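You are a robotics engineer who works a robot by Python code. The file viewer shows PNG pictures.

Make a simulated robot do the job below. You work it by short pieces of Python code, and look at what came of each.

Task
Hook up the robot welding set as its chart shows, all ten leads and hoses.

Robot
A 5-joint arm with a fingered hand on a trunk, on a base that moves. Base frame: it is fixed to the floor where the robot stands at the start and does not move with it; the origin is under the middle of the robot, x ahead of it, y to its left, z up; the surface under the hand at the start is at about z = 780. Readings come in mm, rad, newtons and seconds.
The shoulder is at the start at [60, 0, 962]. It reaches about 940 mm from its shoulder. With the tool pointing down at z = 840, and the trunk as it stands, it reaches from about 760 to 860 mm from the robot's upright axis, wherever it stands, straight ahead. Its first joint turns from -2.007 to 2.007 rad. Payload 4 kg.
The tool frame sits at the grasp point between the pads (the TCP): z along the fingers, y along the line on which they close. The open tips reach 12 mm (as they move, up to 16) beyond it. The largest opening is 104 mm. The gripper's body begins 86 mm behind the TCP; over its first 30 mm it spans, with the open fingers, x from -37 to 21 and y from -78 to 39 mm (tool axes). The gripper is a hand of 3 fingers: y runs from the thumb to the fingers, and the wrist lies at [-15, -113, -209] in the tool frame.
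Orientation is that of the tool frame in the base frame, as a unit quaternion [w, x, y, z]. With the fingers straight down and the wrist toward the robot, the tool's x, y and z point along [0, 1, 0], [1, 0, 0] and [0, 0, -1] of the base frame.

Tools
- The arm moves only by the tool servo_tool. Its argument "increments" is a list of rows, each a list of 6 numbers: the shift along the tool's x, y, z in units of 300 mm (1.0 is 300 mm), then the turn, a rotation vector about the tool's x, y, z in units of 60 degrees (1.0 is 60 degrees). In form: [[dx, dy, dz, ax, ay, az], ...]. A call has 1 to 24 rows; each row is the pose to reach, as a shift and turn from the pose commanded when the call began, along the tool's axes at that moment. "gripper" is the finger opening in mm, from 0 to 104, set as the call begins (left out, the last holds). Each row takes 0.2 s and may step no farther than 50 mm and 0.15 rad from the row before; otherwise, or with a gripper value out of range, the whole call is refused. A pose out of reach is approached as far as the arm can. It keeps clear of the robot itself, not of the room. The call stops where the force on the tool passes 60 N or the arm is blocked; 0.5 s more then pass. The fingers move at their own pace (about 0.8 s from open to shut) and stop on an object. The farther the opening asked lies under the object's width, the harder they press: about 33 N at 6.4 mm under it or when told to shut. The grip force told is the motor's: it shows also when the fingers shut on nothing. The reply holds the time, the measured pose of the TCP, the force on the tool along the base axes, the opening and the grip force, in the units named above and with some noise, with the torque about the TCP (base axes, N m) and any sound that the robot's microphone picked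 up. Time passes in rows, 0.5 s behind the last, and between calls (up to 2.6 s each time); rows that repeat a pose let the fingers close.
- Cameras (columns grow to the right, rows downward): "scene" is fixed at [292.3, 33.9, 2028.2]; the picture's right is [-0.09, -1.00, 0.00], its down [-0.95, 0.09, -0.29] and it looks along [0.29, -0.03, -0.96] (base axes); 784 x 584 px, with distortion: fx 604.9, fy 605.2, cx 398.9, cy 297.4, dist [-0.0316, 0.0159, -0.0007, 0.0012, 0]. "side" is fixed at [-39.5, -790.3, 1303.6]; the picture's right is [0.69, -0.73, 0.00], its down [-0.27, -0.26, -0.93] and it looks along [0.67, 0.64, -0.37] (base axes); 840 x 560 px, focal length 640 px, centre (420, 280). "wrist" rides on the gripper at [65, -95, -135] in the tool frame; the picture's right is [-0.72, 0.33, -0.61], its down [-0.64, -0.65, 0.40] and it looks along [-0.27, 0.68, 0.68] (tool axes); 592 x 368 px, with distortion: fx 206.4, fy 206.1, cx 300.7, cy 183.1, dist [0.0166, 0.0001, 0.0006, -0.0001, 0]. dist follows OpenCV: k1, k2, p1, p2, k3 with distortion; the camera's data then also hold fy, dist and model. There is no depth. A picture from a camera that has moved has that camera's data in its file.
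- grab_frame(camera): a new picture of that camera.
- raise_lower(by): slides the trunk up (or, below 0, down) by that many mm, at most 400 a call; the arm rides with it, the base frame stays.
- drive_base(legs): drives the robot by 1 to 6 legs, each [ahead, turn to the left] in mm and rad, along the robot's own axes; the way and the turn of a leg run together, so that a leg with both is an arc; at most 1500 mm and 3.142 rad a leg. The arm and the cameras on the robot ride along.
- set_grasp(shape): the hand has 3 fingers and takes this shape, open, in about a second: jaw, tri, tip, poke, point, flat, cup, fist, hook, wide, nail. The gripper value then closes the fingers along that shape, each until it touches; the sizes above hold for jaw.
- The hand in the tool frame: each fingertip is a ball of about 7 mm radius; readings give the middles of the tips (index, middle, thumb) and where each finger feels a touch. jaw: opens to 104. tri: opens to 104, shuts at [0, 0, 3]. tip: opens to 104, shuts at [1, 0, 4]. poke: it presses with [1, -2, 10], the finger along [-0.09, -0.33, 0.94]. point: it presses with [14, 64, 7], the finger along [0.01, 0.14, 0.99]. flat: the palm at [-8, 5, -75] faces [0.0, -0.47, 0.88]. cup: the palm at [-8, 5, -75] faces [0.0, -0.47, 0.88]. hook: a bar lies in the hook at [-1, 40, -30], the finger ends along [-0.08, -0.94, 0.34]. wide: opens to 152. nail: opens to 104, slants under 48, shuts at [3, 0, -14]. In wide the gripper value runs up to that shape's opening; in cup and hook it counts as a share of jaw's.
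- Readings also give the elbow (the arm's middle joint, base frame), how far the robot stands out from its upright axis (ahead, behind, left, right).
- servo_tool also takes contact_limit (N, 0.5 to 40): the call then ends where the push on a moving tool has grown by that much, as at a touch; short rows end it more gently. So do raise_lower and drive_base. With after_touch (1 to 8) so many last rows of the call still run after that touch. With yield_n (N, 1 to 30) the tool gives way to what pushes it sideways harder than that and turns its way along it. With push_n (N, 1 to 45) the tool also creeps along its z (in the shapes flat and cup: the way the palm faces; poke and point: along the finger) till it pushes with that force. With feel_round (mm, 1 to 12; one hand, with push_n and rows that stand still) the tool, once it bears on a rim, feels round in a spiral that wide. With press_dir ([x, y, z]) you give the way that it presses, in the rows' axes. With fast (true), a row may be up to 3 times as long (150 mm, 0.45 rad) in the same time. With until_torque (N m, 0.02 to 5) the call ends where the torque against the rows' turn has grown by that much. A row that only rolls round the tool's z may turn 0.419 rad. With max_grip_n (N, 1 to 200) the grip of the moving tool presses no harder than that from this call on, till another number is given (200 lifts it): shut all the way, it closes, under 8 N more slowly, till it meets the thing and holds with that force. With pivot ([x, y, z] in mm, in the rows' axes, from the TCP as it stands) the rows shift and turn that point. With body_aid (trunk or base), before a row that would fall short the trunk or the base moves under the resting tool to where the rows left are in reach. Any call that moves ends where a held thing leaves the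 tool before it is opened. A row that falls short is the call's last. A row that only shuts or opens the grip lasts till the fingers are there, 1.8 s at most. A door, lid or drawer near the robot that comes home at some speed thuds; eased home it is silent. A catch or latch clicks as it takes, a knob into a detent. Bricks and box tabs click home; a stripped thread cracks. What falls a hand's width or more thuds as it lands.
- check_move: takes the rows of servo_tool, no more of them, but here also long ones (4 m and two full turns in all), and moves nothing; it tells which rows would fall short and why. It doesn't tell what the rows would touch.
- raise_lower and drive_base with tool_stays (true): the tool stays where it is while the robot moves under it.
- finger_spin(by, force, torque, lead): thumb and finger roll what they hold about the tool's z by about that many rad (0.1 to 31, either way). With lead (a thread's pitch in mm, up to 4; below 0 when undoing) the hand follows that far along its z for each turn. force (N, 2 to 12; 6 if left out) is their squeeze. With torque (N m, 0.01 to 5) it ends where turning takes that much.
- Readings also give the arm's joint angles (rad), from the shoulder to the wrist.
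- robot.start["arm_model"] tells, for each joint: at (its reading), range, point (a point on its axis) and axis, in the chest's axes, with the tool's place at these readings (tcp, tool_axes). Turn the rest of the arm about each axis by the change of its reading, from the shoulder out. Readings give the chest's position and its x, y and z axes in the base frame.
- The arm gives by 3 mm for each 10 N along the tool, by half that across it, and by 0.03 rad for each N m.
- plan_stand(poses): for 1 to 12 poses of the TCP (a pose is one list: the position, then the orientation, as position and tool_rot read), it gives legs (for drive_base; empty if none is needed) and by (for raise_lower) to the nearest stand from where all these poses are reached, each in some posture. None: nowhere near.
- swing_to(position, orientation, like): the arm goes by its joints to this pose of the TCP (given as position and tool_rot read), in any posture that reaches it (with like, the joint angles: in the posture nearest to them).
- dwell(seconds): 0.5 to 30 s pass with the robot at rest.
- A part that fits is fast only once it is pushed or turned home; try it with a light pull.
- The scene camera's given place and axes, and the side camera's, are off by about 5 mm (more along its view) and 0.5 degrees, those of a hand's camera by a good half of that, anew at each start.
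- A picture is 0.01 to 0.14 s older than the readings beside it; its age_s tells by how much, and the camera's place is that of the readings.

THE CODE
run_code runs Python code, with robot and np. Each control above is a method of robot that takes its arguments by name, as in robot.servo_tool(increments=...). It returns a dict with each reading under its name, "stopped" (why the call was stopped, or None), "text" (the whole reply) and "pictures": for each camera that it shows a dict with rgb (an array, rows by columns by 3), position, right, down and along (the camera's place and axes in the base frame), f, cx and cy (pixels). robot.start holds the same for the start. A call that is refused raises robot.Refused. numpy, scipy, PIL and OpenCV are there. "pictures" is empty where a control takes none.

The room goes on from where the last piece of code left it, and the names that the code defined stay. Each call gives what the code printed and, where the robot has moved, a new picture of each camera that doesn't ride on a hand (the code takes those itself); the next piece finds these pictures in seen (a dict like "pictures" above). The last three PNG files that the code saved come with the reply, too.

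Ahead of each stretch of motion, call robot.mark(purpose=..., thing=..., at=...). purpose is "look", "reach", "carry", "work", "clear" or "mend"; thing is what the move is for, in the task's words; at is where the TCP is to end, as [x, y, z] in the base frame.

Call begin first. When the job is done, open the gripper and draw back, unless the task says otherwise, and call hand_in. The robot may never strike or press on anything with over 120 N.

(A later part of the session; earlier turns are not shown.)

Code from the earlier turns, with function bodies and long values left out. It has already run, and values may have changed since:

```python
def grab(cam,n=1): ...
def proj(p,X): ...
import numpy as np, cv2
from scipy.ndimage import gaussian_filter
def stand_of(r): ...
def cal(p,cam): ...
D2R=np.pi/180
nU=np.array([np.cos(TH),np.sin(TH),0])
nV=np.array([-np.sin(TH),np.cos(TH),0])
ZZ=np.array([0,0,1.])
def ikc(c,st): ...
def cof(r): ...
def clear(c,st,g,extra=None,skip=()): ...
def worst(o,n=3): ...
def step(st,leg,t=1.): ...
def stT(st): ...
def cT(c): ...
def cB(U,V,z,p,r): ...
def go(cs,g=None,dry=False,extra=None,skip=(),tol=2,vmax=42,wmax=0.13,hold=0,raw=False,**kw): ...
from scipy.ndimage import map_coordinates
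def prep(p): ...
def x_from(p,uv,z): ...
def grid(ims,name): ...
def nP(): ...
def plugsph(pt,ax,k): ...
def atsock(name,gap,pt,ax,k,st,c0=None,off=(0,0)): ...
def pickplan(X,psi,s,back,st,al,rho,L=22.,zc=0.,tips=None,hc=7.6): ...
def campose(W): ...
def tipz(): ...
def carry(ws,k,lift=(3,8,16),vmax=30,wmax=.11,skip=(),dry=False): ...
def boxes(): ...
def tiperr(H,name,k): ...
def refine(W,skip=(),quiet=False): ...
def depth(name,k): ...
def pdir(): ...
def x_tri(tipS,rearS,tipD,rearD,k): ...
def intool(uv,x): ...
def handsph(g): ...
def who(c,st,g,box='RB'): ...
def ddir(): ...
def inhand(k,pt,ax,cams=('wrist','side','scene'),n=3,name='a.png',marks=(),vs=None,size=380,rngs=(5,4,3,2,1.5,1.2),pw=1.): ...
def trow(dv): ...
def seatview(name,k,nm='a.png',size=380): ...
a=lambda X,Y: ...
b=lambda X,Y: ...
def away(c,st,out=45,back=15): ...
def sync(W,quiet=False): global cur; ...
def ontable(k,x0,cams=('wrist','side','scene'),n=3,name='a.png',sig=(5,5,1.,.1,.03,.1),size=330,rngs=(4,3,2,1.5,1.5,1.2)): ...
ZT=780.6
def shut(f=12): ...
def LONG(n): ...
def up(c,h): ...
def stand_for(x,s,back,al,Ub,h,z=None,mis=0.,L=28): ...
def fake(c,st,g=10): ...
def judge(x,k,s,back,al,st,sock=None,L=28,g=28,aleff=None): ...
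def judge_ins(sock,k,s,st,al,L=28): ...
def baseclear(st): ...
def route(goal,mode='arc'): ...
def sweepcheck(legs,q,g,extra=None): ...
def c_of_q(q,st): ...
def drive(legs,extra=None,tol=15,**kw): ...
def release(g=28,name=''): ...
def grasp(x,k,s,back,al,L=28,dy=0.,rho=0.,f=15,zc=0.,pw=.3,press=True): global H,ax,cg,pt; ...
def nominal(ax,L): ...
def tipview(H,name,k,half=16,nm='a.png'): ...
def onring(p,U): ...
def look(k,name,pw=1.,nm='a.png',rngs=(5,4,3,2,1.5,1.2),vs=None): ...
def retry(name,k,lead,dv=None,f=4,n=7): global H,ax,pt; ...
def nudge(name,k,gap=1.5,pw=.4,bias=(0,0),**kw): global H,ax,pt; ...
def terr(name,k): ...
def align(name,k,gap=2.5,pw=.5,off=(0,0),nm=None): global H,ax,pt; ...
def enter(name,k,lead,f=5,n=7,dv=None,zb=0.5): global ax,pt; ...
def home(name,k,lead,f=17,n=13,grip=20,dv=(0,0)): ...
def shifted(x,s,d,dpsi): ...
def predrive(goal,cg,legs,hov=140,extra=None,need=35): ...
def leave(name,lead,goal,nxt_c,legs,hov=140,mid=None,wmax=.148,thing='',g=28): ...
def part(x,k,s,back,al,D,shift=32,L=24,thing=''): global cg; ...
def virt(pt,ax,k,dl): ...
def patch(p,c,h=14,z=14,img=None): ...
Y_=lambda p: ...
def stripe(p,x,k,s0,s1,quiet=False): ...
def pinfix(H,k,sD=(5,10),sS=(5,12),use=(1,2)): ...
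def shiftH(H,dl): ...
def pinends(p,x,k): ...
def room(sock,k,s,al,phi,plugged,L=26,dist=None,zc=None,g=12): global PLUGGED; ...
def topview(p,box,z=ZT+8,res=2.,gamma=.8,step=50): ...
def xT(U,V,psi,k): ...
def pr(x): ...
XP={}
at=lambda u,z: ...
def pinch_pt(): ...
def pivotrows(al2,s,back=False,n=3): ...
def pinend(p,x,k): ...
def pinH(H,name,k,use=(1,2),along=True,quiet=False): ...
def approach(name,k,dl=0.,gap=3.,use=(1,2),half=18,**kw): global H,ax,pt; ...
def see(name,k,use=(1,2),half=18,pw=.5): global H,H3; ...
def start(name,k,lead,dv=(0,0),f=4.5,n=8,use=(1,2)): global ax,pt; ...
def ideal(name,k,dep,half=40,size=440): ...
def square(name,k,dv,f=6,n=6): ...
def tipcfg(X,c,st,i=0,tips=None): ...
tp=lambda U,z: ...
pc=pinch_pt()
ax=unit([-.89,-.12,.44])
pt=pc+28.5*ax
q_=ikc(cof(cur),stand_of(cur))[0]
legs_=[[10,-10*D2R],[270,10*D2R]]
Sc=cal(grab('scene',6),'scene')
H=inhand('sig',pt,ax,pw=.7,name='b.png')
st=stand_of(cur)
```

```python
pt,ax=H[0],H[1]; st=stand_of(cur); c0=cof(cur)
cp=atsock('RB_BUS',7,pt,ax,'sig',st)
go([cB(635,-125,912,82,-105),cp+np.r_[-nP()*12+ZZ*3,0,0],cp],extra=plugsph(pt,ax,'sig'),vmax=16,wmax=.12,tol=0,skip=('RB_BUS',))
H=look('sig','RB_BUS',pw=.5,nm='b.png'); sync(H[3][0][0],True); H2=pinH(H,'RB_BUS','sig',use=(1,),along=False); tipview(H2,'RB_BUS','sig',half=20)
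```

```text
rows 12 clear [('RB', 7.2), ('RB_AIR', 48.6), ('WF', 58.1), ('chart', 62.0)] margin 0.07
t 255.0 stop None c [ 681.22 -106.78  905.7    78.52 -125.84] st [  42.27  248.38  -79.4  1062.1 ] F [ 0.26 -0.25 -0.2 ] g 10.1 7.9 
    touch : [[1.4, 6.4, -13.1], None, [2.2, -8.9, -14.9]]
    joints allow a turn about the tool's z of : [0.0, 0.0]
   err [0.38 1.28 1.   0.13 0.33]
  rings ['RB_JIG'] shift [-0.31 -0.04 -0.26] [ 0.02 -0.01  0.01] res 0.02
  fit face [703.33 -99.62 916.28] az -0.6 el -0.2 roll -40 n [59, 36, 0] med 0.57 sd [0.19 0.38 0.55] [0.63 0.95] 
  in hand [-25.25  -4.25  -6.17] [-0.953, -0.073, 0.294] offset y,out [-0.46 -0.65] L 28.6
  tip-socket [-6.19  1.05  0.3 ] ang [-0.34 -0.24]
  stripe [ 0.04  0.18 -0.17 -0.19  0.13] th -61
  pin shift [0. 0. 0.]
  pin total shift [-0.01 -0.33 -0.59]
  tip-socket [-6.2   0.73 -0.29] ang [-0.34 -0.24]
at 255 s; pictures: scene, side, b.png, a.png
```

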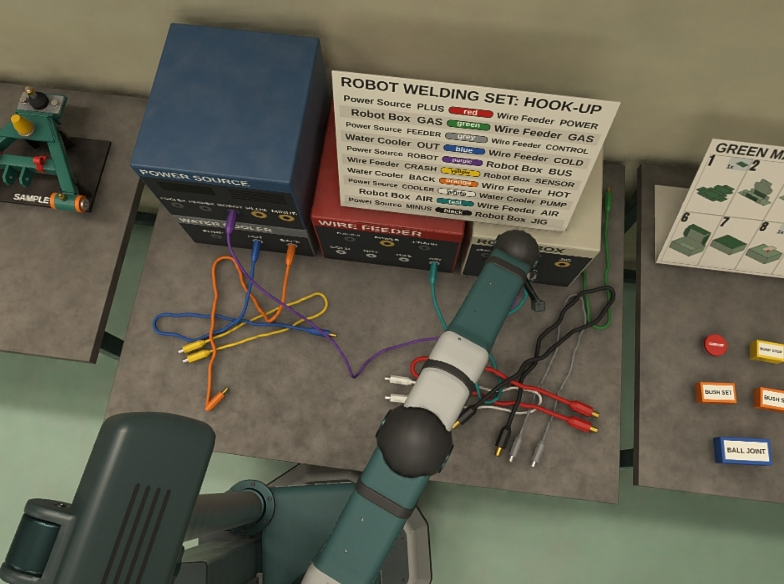

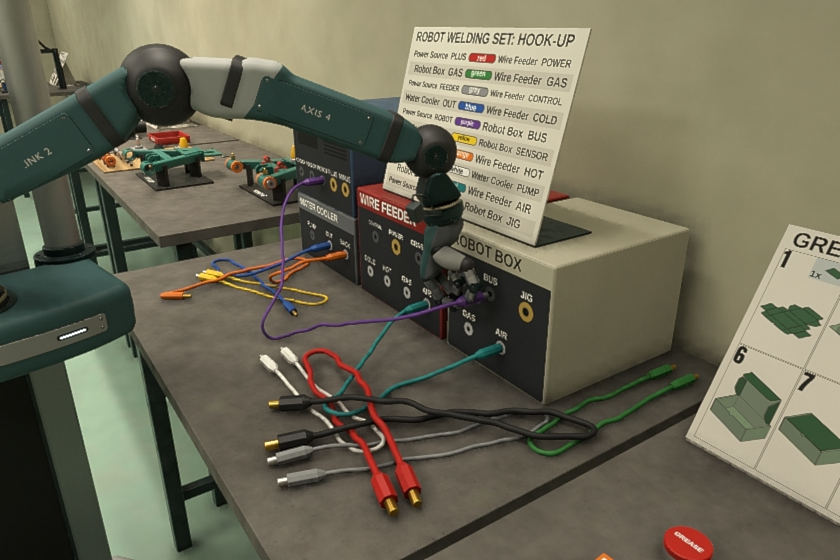

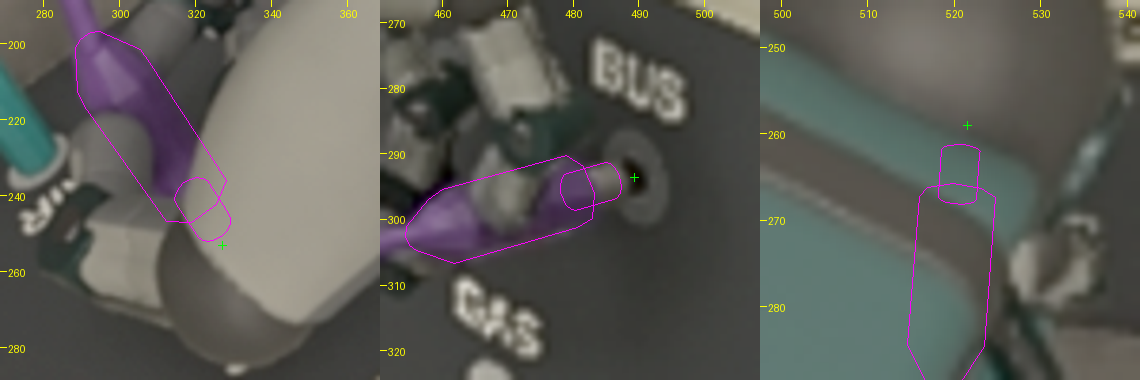

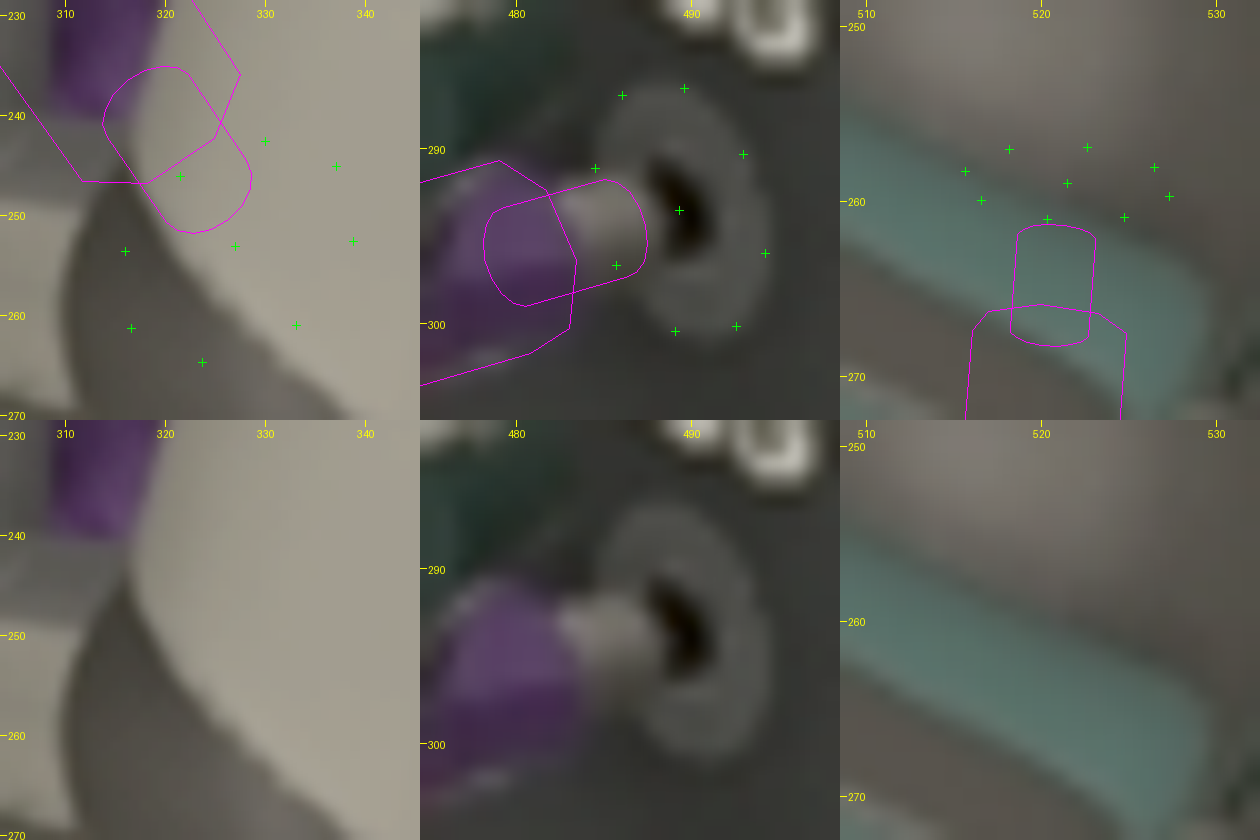

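```python
H=shiftH(H,(H2[2][:3]-H[2][:3])*.5)
e=start('RB_BUS','sig','purple',dv=(-.9,0),n=10,f=5); ideal('RB_BUS','sig',e[0])
```

```text
t 257.5 stop None c [ 690.4  -107.16  905.6    78.43 -125.62] st [  42.08  248.34  -79.4  1062.1 ] F [-2.83  0.31  0.6 ] g 10.1 17.5 
    mean force : [-1.16, 0.54, -0.26]
    touch : [[2.9, 6.8, -12.5], None, [2.8, -8.7, -15.1]]
    joints allow a turn about the tool's z of : [0.0, 0.0]
from [-6.19  0.89  0.  ] to [ 3.1   0.59 -0.64] F -2.8
at 258 s; pictures: scene, side, a.png
```

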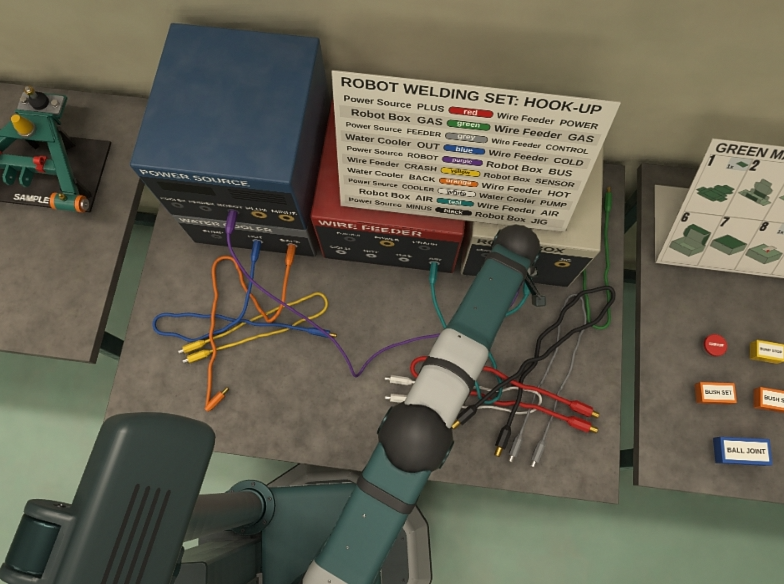

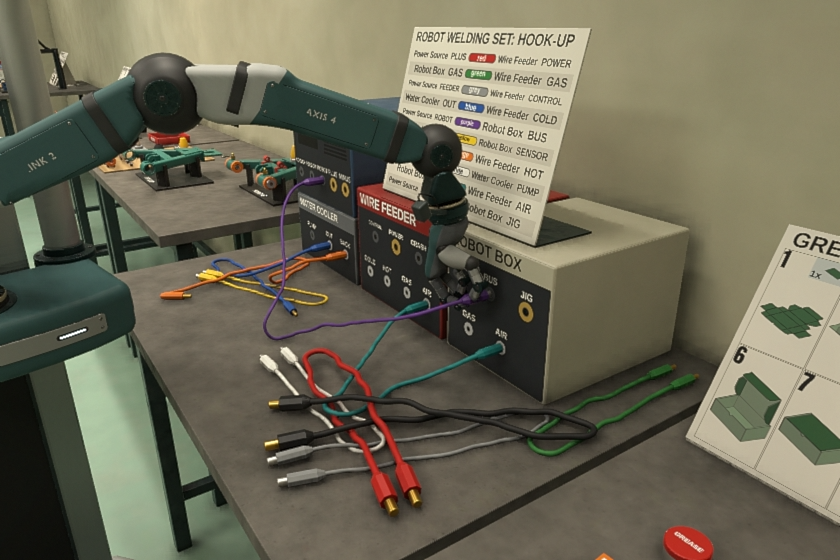

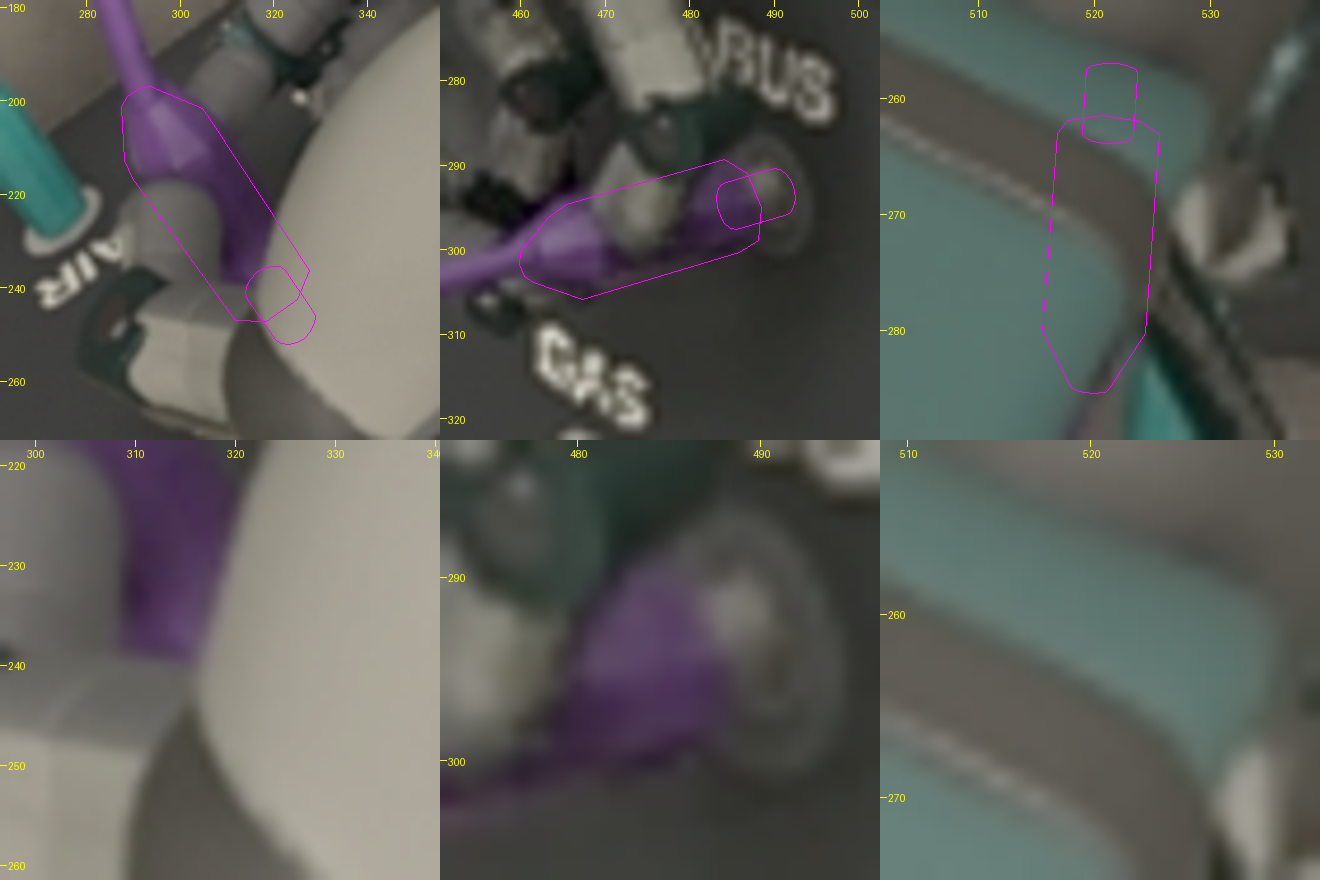

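```python
ok=home('RB_BUS','sig','purple',f=17,n=13); print(ok); ideal('RB_BUS','sig',11.8)
Sc=cal(grab('scene',6),'scene'); topview(Sc,(300,740,50,720),res=1.8).save('b.png')
```

```text
t 260.3 stop None c [ 701.69 -106.89  904.3    78.29 -125.69] st [  40.13  247.41  -79.4  1062.8 ] F [-16.68   0.52  -2.8 ] g 9.2 20.0 
    mean force : [-9.02, 1.6, -0.72]
    touch : [[4.0, 6.4, -12.9], None, [3.8, -8.9, -14.8]]
    joints allow a turn about the tool's z of : [0.0, 0.0]
    heard : snap
depth [14.75  1.05 -0.48] [[5.0, 11.1, -13.9], [-9.8, -1.5, -58.5], [4.6, -14.2, -15.8]]
True
at 260 s; pictures: scene, side, a.png, b.png
```

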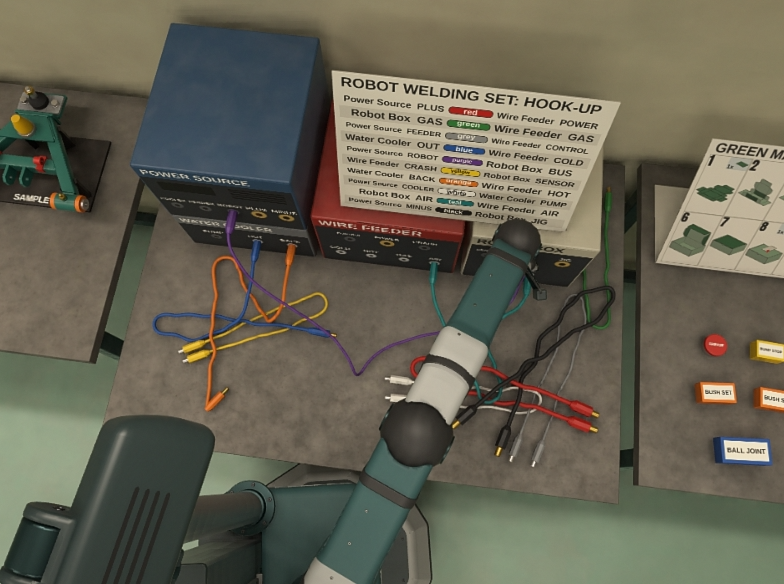

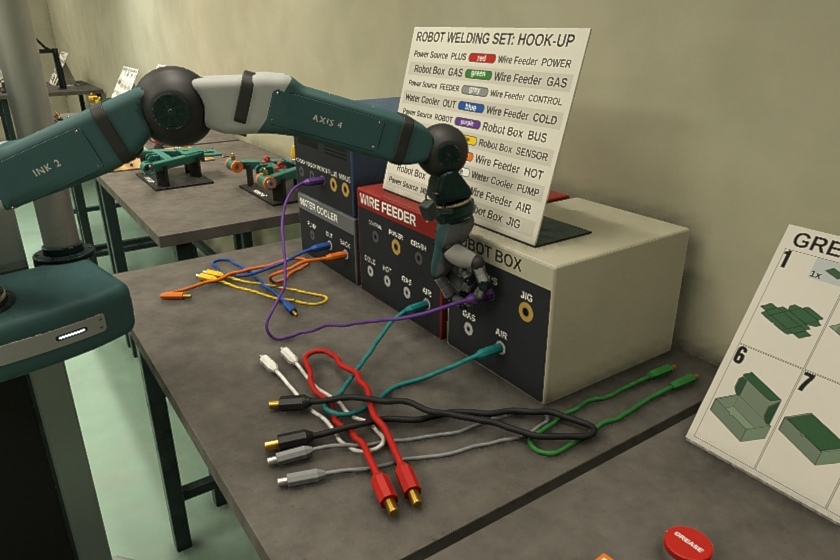

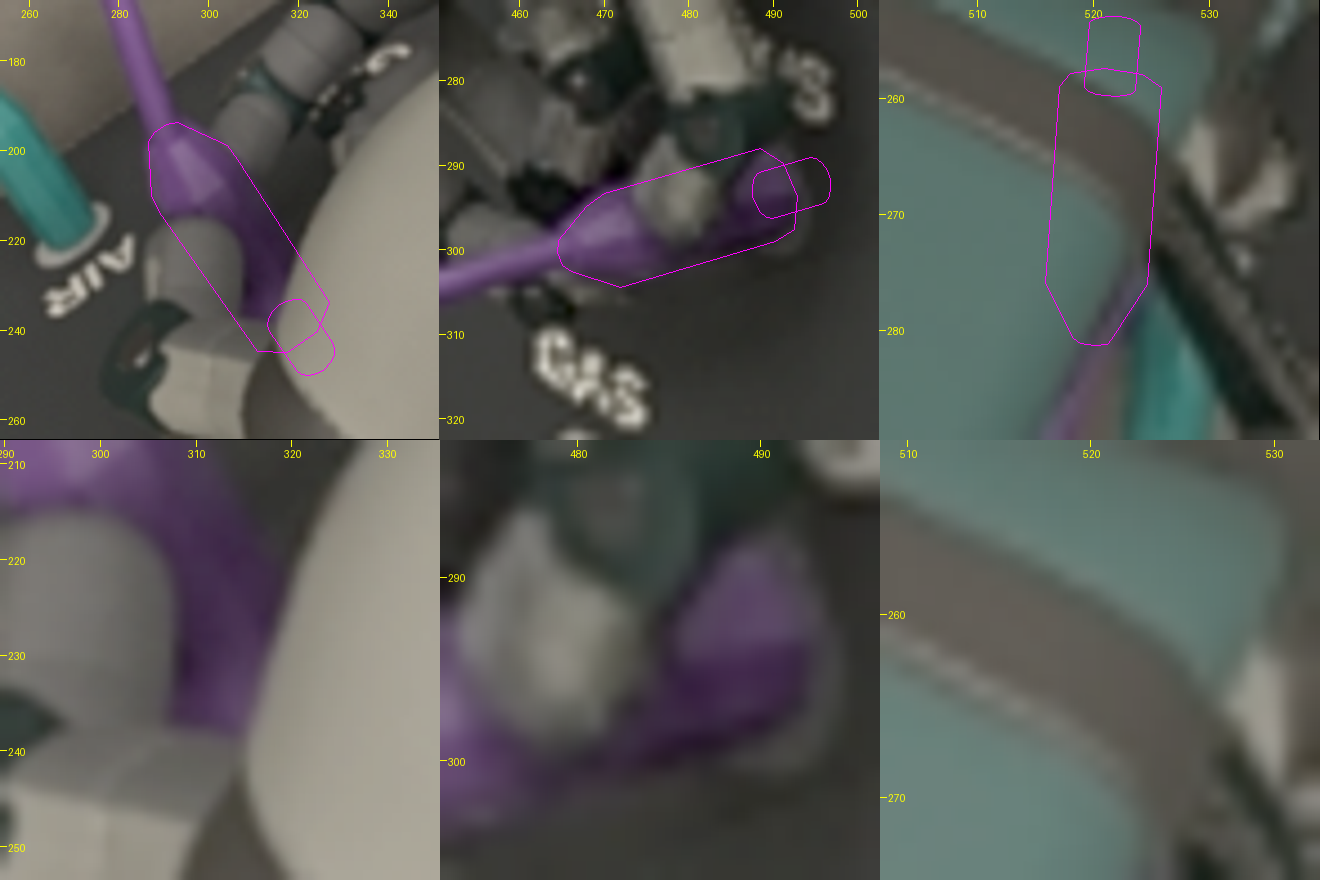

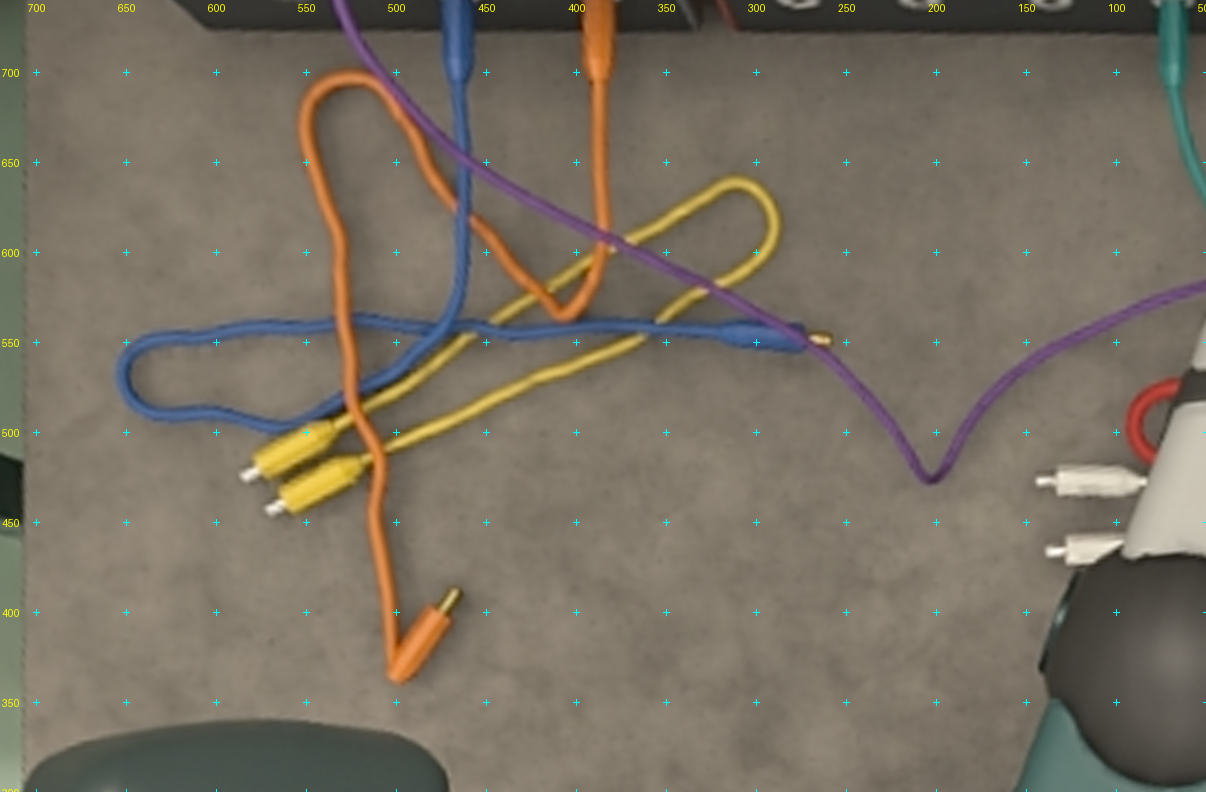

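```python
Dc=cal(grab('side',6),'side')
HUE={'purple':(265,305,.25),'blue':(205,235,.4),'orange':(12,32,.6),'yellow':(42,58,.55),'teal':(160,190,.4),'green':(95,140,.4),'red':(-12,8,.6)}
def cmask(p,col):
    hsv=cv2.cvtColor(np.asarray(p['rgb']).astype(np.float32)/255,cv2.COLOR_RGB2HSV); a,b,s_=HUE[col]; h=(hsv[...,0]-a)%360
    return (h<b-a)&(hsv[...,1]>s_)&(hsv[...,2]>.15)
def cord3d(col,box=(280,715,-345,706,783,1010),step=4):
    ms=[gaussian_filter(cmask(p,col).astype(float),.7) for p in (Sc,Dc)]
    U,V,Z=np.meshgrid(np.arange(box[0],box[1],step),np.arange(box[2],box[3],step),np.arange(box[4],box[5],step),indexing='ij')
    Pq=np.c_[U.ravel(),V.ravel(),Z.ravel()]; X=Pq[:,:1]*nU+Pq[:,1:2]*nV+Pq[:,2:]*ZZ
    for p,m in zip((Sc,Dc),ms):
        uv=proj(p,X); k_=map_coordinates(m,[uv[:,1],uv[:,0]],order=1)>.45; X=X[k_]; Pq=Pq[k_]
    return Pq
Pq=cord3d('purple')
for v_ in range(460,-100,-30):
    m_=np.abs(Pq[:,1]-v_)<6
    if m_.any(): print(v_,np.percentile(Pq[m_][:,0],[10,50,90]),np.percentile(Pq[m_][:,2],[10,50,90]))
XP['blue1']=ontable('hose',xT(553,272,-93,'hose'),cams=('side','scene'),name='a.png',sig=(4,4,.3,.1,.01,.3)); print(pr(XP['blue1']))
XP['orange2']=ontable('hose',xT(399,475,-37,'hose'),cams=('side','scene'),name='b.png',sig=(4,4,.3,.1,.01,.3)); print(pr(XP['orange2']))
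```

```text
460 [652. 688. 708.] [979. 987. 995.]
430 [612. 616. 624.] [935. 955. 963.]
400 [592. 596. 600.] [907. 923. 939.]
370 [580. 584. 584.] [895. 911. 931.]
340 [568. 572. 572.] [867. 891. 907.]
310 [556. 560. 564.] [875. 891. 907.]
280 [544. 544. 544.] [855. 871. 883.]
250 [524. 528. 528.] [847.  851.  861.4]
220 [484.  492.  498.4] [824.6 831.  839. ]
190 [472.  480.  495.6] [783.  803.  842.6]
160 [496. 496. 528.] [799.8 915.  939. ]
130 [540. 544. 544.] [815. 815. 819.]
100 [552. 556. 556.] [827. 831. 831.]
70 [560. 564. 564.] [835.  839.  840.6]
  fit face [552.39 274.31 788.9 ] az -93.4 el -5.5 roll -6 n [38, 64] med 0.44 sd [0.23 0.28 0.36] [0.43 1.23] 
[552.4 274.3 788.9 -93.4  -5.5  -6.2]
  fit face [400.26 474.84 789.11] az -34.1 el -1.6 roll -4 n [54, 62] med 0.53 sd [0.19 0.23 0.26] [0.53 0.6 ] 
[400.3 474.8 789.1 -34.1  -1.6  -3.7]
at 260 s; pictures: a.png, b.png
```

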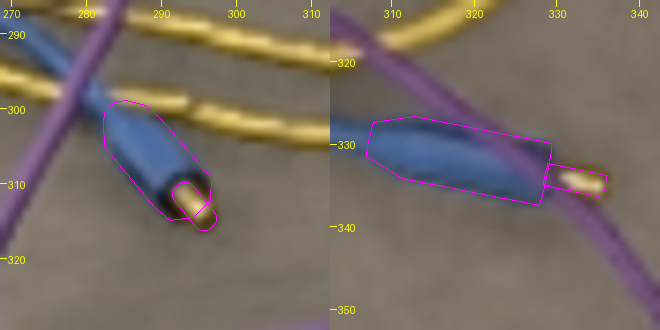

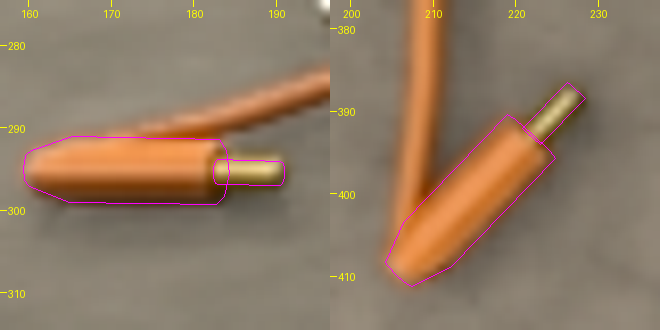

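```python
st=stand_of(cur); legs=[[-360,0]]; goal=step(st,legs[0]); print(stT(goal),baseclear(goal))
x=XP['blue1'].copy(); x[4]=0
for al_ in (20,24,28): cg=judge(x,'hose',-1,False,al_,goal,sock='WF_COLD',L=28)
cg=pickplan(np.r_[x[:2],ZT+7.5],x[3],-1,False,goal,26*D2R,0,L=28,hc=8.8)[0]
xo=xT(350,470,-125,'hose'); judge(xo,'hose',1,True,30,goal,sock='WF_HOT',L=30)
c1=predrive(goal,cg-np.r_[nU*85,0,0],legs,140); print(cT(c1))
```

```text
[ -26.08  601.27  -79.4  1062.8 ] 360.115308574742
st [ -26.08  601.27  -79.4  1062.8 ] pick mis 4.8 phi -23 reach 501 marg 0.81 [('WC_BACK', 69.6), ('PS', 116.0)] q7 -31
   ins WF_COLD phi -19 roll 44 reach 706 marg -0.14 [('WF', 9.3), ('PS', 14.0), ('WC_BACK', 23.5)] {'side': 5, 'scene': 4}
st [ -26.08  601.27  -79.4  1062.8 ] pick mis 9.1 phi -23 reach 496 marg 0.79 [('WC_BACK', 68.7), ('PS', 117.4)] q7 -36
   ins WF_COLD phi -19 roll 46 reach 692 marg -0.00 [('WF', 10.5), ('PS', 16.5), ('WC_BACK', 21.2)] {'side': 5, 'scene': 4}
st [ -26.08  601.27  -79.4  1062.8 ] pick mis 12.9 phi -22 reach 490 marg 0.77 [('WC_BACK', 68.7), ('WC_OUT', 116.2)] q7 -41
   ins WF_COLD phi -19 roll 48 reach 679 marg 0.13 [('WF', 11.9), ('PS', 18.6), ('WC_BACK', 18.8)] {'side': 5, 'scene': 5}
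st [ -26.08  601.27  -79.4  1062.8 ] pick mis -1.1 phi -3 reach 552 marg 0.58 [('PS_ROBOT', 97.2), ('WC_OUT', 133.5)] q7 -136
   ins WF_HOT phi -28 roll 31 reach 683 marg 0.09 [('WF', 16.5), ('table', 32.6), ('chart', 44.5)] {'side': 5, 'scene': 5}
drive [[-360, 0]] -> [ -26.08  601.27  -79.4  1062.8 ] legs clear 360 maxU 40 [('RB_BUS', 85.6), ('WF_AIR', 126.5), ('RB', 135.2)] tcp [[470.0, 294.0, 917.0]]
[536.54 -59.48 917.06  45.87 -39.02]
at 260 s; pictures: none, as the robot has not moved
```

```python
legs=[[-420,0]]; goal=step(st,legs[0])
cg=judge(x,'hose',-1,False,28,goal,L=28)
leave('RB_BUS','purple',goal,cg-np.r_[nU*90,0,0],legs,hov=150,thing='loose blue hose plug')
drive(legs)
x=ontable('hose',x,sig=(3,3,.3,.1,.01,.3)); print(pr(x))
```

```text
st [ -37.12  660.24  -79.4  1062.8 ] pick mis 8.4 phi -27 reach 525 marg 0.91 [('WC_BACK', 68.0), ('WC_OUT', 115.1)] q7 -41
drive [[-420, 0]] -> [ -37.12  660.24  -79.4  1062.8 ] legs clear 360 maxU 40 [('RB_BUS', 65.6), ('RB_AIR', 118.5), ('RB', 128.0)] tcp [[465.0, 294.0, 927.0]]
t 261.3 stop None c [ 700.37 -107.89  905.7    78.23 -125.57] st [  41.7   248.67  -79.34 1062.7 ] F [-0.21 -0.45  0.5 ] g 29.6 0.0 
    joints allow a turn about the tool's z of : [0.0, 0.0]
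rows 17 clear [('RB', 13.1), ('WF', 37.6), ('chart', 46.2), ('RB_AIR', 79.9)] margin 0.39
t 265.2 stop None c [ 542.54 -118.71  927.4    44.78  -41.42] st [  41.48  248.72  -79.4  1062.7 ] F [ 0.15 -0.68  0.6 ] g 28.2 0.1 
    joints allow a turn about the tool's z of : [0.0, 0.0]
   err [ 0.28  0.23  0.06 -0.06  0.04]
drive [[-420, 0]] -> [ -35.76  661.56  -79.4  1062.7 ] legs clear 358 maxU 41 [('RB_BUS', 65.2), ('RB_AIR', 118.4), ('RB', 127.6)] tcp [[465.0, 294.0, 927.0]]
t 267.9 stop None c [467.23 296.02 928.1   44.69 -41.41] st [ -35.39  663.62  -79.52 1062.7 ] F [-0.39 -0.08 -0.1 ] g 28.2 0.1 
  fit face [552.51 274.69 789.18] az -93.4 el -2.9 roll -22 n [85, 35, 62] med 0.41 sd [0.13 0.16 0.18] [0.35 0.45] 
  sync [-0.05  0.2  -1.64]
[552.5 274.7 789.2 -93.4  -2.9 -22.1]
at 268 s; pictures: scene, side, a.png
```

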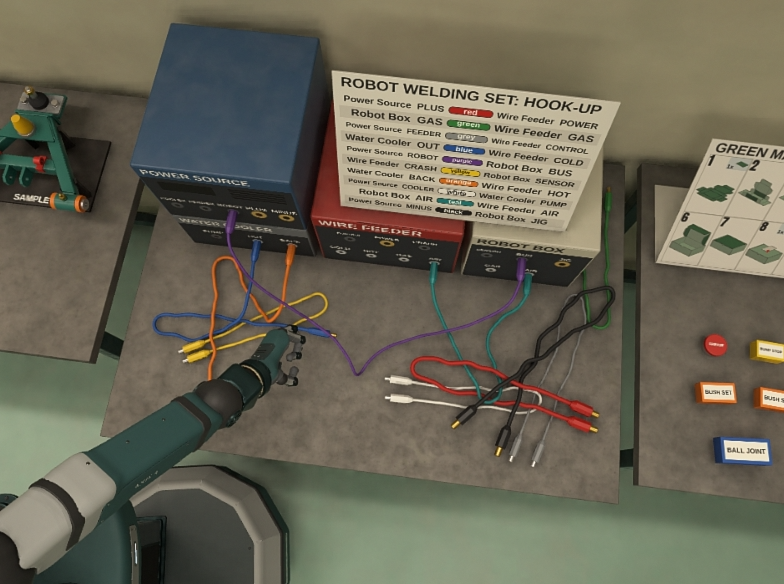

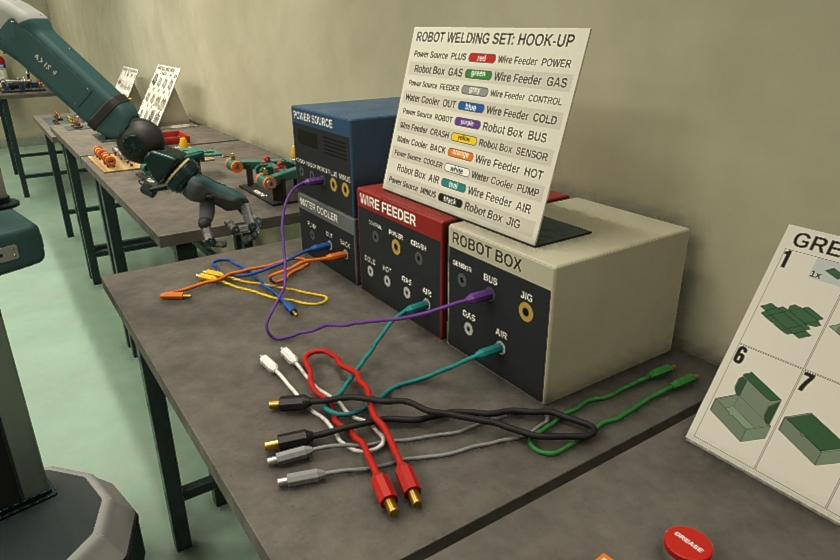

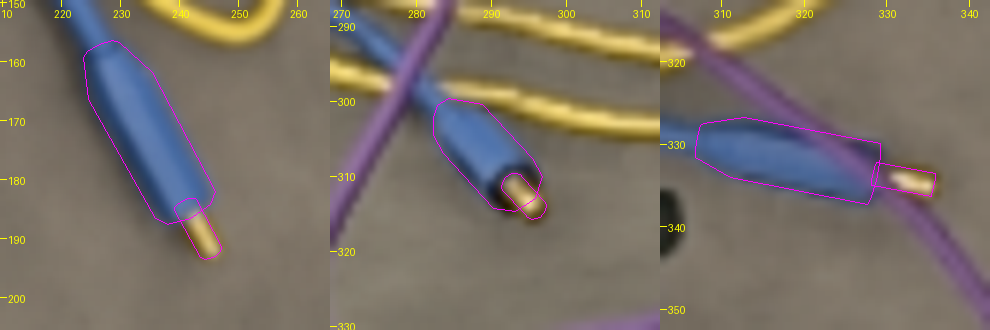

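```python
st=stand_of(cur); x[4]=0
cg=pickplan(np.r_[x[:2],ZT+7.5],x[3],-1,False,st,28*D2R,0,L=28,hc=8.8)[0]
go([cg+np.r_[-nU*85+ZZ*60,0,0],cg+np.r_[-nU*50+ZZ*27,0,0],up(cg,21)],tol=0,vmax=32)
x=ontable('hose',x,sig=(3,3,.3,.1,.01,.3),name=None); print(pr(x)); x[4]=0
ok=grasp(x,'hose',-1,False,28,L=28,dy=0,f=18); print(ok)
```

```text
rows 8 clear [('tips', 22.8), ('table', 23.6), ('WC_BACK', 64.6), ('PS', 117.0)] margin 0.58
t 269.8 stop None c [554.14 296.14 800.6   45.16 -41.28] st [ -35.24  663.86  -79.52 1062.7 ] F [-0.35 -0.28 -0.3 ] g 28.2 0.1 
    joints allow a turn about the tool's z of : [0.0, 0.0]
   err [-0.99  1.85  2.25  0.31  0.18]
  fit face [552.32 274.73 788.54] az -94.6 el -0.5 roll -34 n [74, 40, 56] med 0.53 sd [0.16 0.19 0.18] [0.42 0.41] 
  sync [-0.08 -1.3  -0.78]
[552.3 274.7 788.5 -94.6  -0.5 -33.9]
mis 9.4
rows 4 clear [('tips', 4.3), ('table', 5.1), ('WC_BACK', 64.6), ('WC_OUT', 114.7)] margin 0.90
t 270.8 stop None c [554.46 294.16 779.8   44.25 -41.62] st [ -35.24  663.86  -79.52 1062.7 ] F [-0.57 -0.22  0.2 ] g 28.2 0.0 
    joints allow a turn about the tool's z of : [0.0, 0.0]
   err [-1.07 -0.13 -0.05 -0.59 -0.16]
t 271.9 stop None c [557.57 294.42 776.8   44.21 -41.3 ] st [ -35.67  663.97  -79.52 1062.8 ] F [-0.5  -1.03  3.8 ] g 28.2 0.0 
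    mean force : [0.03, -0.25, 0.59]
    touch : [[6.6, 16.5, -6.9], None, [8.6, -15.8, -7.9]]
    joints allow a turn about the tool's z of : [0.0, 0.0]
tips at [7.68 8.68]
t 272.6 stop None c [556.8  295.17 776.6   44.19 -41.25] st [ -35.58  663.99  -79.52 1062.8 ] F [ 2.28 -0.64  3.7 ] g 19.9 0.1 
    mean force : [1.11, -0.45, 3.68]
    touch : [[6.1, 10.4, -6.5], None, None]
    joints allow a turn about the tool's z of : [0.0, 0.0]
[[3.2, 15.9, -14.0], [-8.2, -4.4, -46.6], [1.6, -17.7, -15.0]] [6.98 8.27]
  fit face [552.88 276.81 789.39] az -89.6 el -2.8 roll 13 n [59, 37, 45] med 0.63 sd [0.22 0.24 0.27] [0.53 0.52] 
  in hand [-22.22  -5.99  -2.58] [-0.854, -0.076, 0.514] offset y,out [-3.11 -2.33] L 27.5
False
at 273 s; pictures: scene, side, a.png
```

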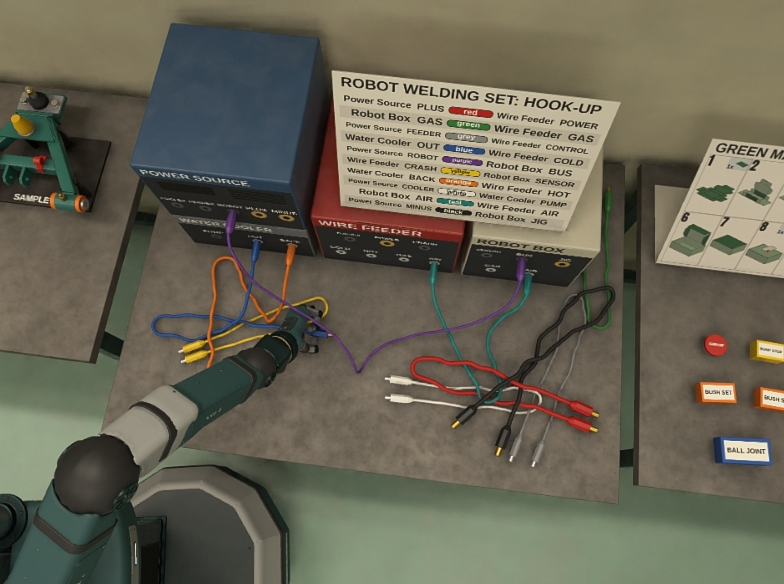

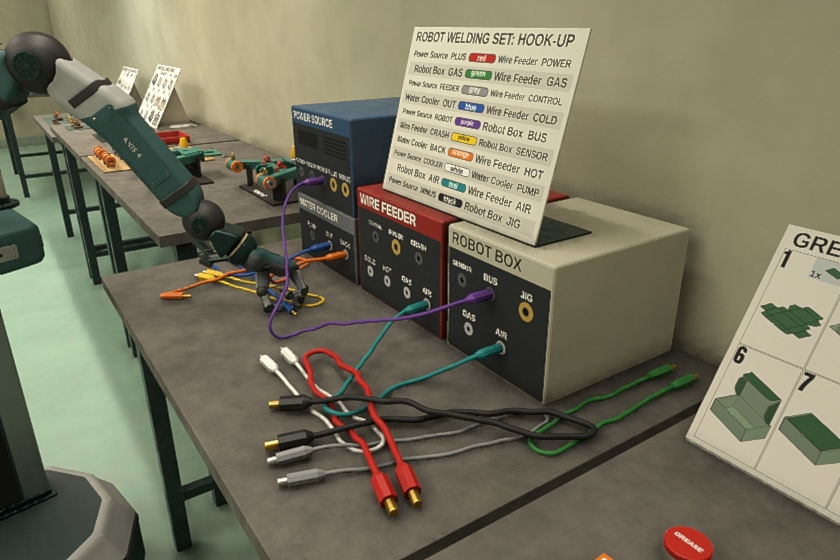

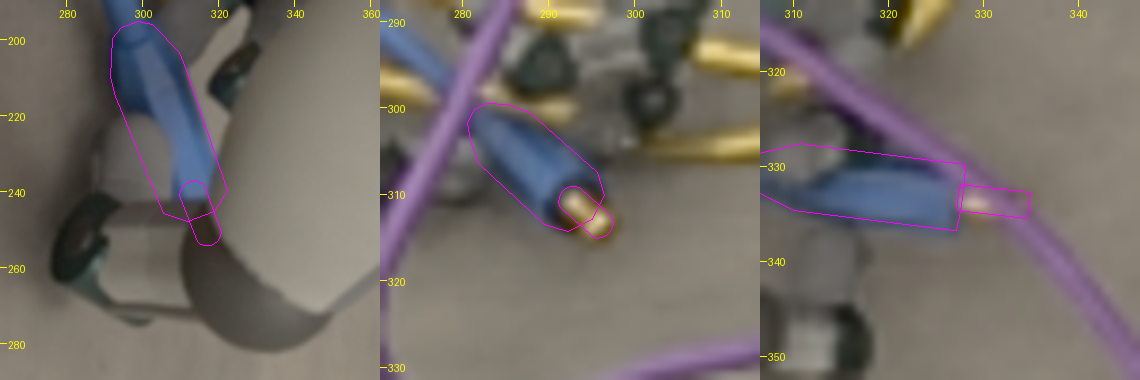

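```python
ok=shut(18); print(ok)
H=inhand('hose',pt,ax,pw=.4); pt,ax=H[0],H[1]; sync(H[3][0][0],True)
```

```text
t 274.0 stop None c [556.83 296.92 779.7   44.03 -40.97] st [ -36.25  664.26  -79.52 1061.9 ] F [-0.25 -0.26  6.6 ] g 6.5 18.4 
    mean force : [0.27, -1.15, 6.57]
    touch : [[2.1, 3.6, -10.1], None, [1.3, -9.7, -11.9]]
    joints allow a turn about the tool's z of : [0.0, 0.0]
[[4.8, 8.7, -12.6], [-8.7, -4.4, -50.5], [1.7, -16.3, -13.8]] [ 8.05 10.22]
True
  fit face [553.65 278.17 788.85] az -86.7 el 0.9 roll 9 n [56, 38, 44] med 0.66 sd [0.2  0.24 0.23] [0.5  0.48] 
  in hand [-21.01  -4.59  -2.07] [-0.888, -0.023, 0.46] offset y,out [-0.3  -1.25] L 26.7
at 274 s; pictures: scene, side, a.png
```

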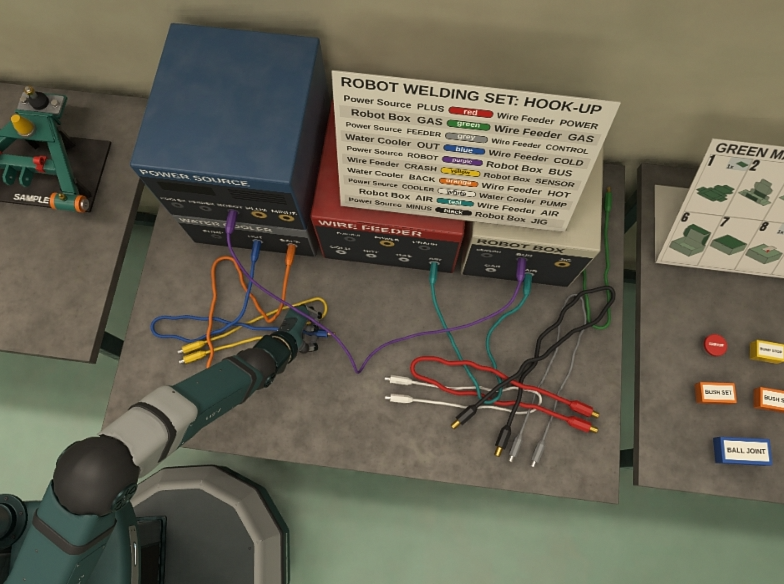

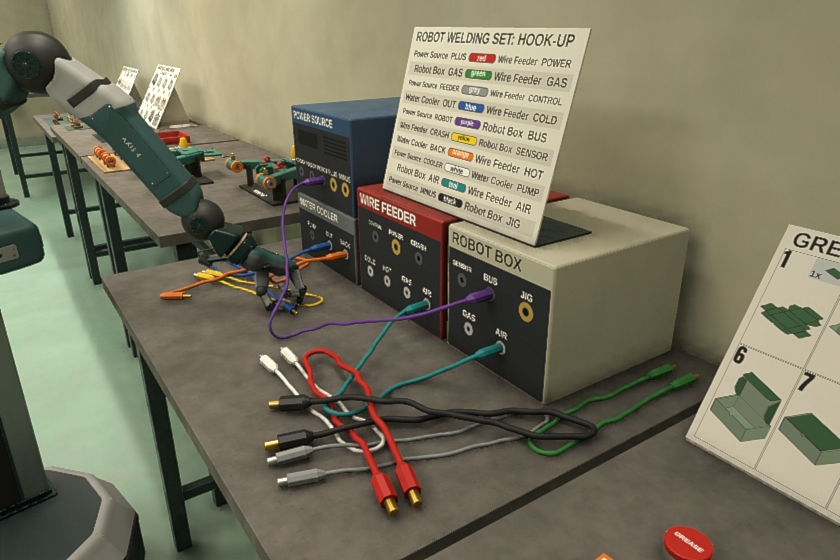

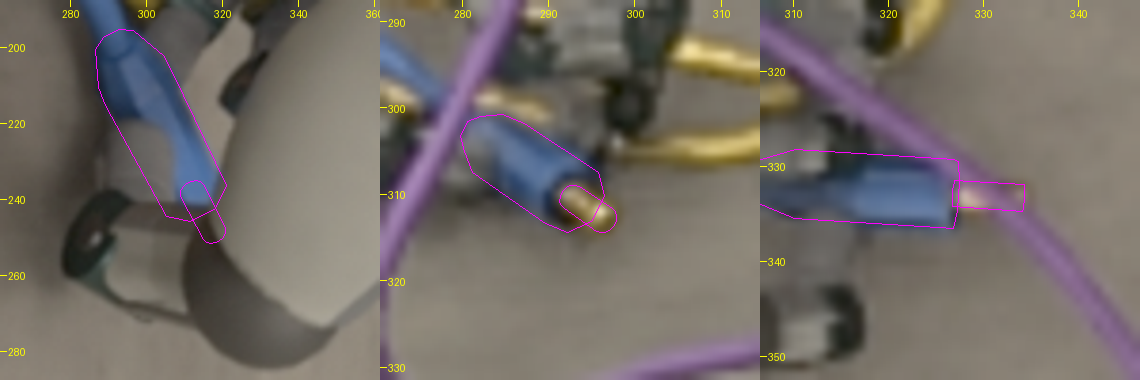

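```python
st=stand_of(cur); goal=step(st,[190,0]); cp=atsock('WF_COLD',12,pt,ax,'hose',goal); print(cT(cp),ikc(cp,goal)[2])
robot.mark(purpose='carry',thing='blue hose plug to Wire Feeder COLD',at=cp[:3].tolist())
carry([cB(505,300,815,45,-42),cB(470,325,880,48,-50),cB(490,350,945,52,-62)],'hose',lift=(4,9,16))
print(cur['fingertips'],cur['finger_force'])
if cur['gripper_width']>4: drive([[190,0]],extra=plugsph(pt,ax,'hose'))
H=inhand('hose',pt,ax,pw=.7); sync(H[3][0][0],True)
```

```text
[ 676.89  265.02  824.8    68.99 -118.59] 596.548096266584
rows 12 clear [('table', 4.2), ('tips', 5.6), ('WC_BACK', 68.2), ('WC_OUT', 113.2)] margin 0.60
t 276.9 stop None c [489.53 347.53 944.2   52.54 -62.53] st [ -35.67  663.97  -79.52 1062.2 ] F [-0.8  -0.58 -0.7 ] g 3.7 7.9 
    touch : [[2.3, 4.8, -12.3], None, [3.2, -10.0, -12.1]]
    joints allow a turn about the tool's z of : [0.0, 0.0]
   err [-0.47 -2.47 -0.8   0.54 -0.53]
[[3.3, 8.1, -11.3], [-8.8, -1.6, -58.8], [2.8, -14.9, -13.5]] 7.9
  fit face [492.82 331.86 960.71] az -70.4 el 15.7 roll -11 n [57, 41, 46] med 0.56 sd [0.13 0.16 0.16] [0.36 0.49] 
  in hand [-21.99  -7.03  -5.47] [-0.937, -0.12, 0.329] offset y,out [-0.65 -1.71] L 26.2
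at 277 s; pictures: scene, side, a.png
```

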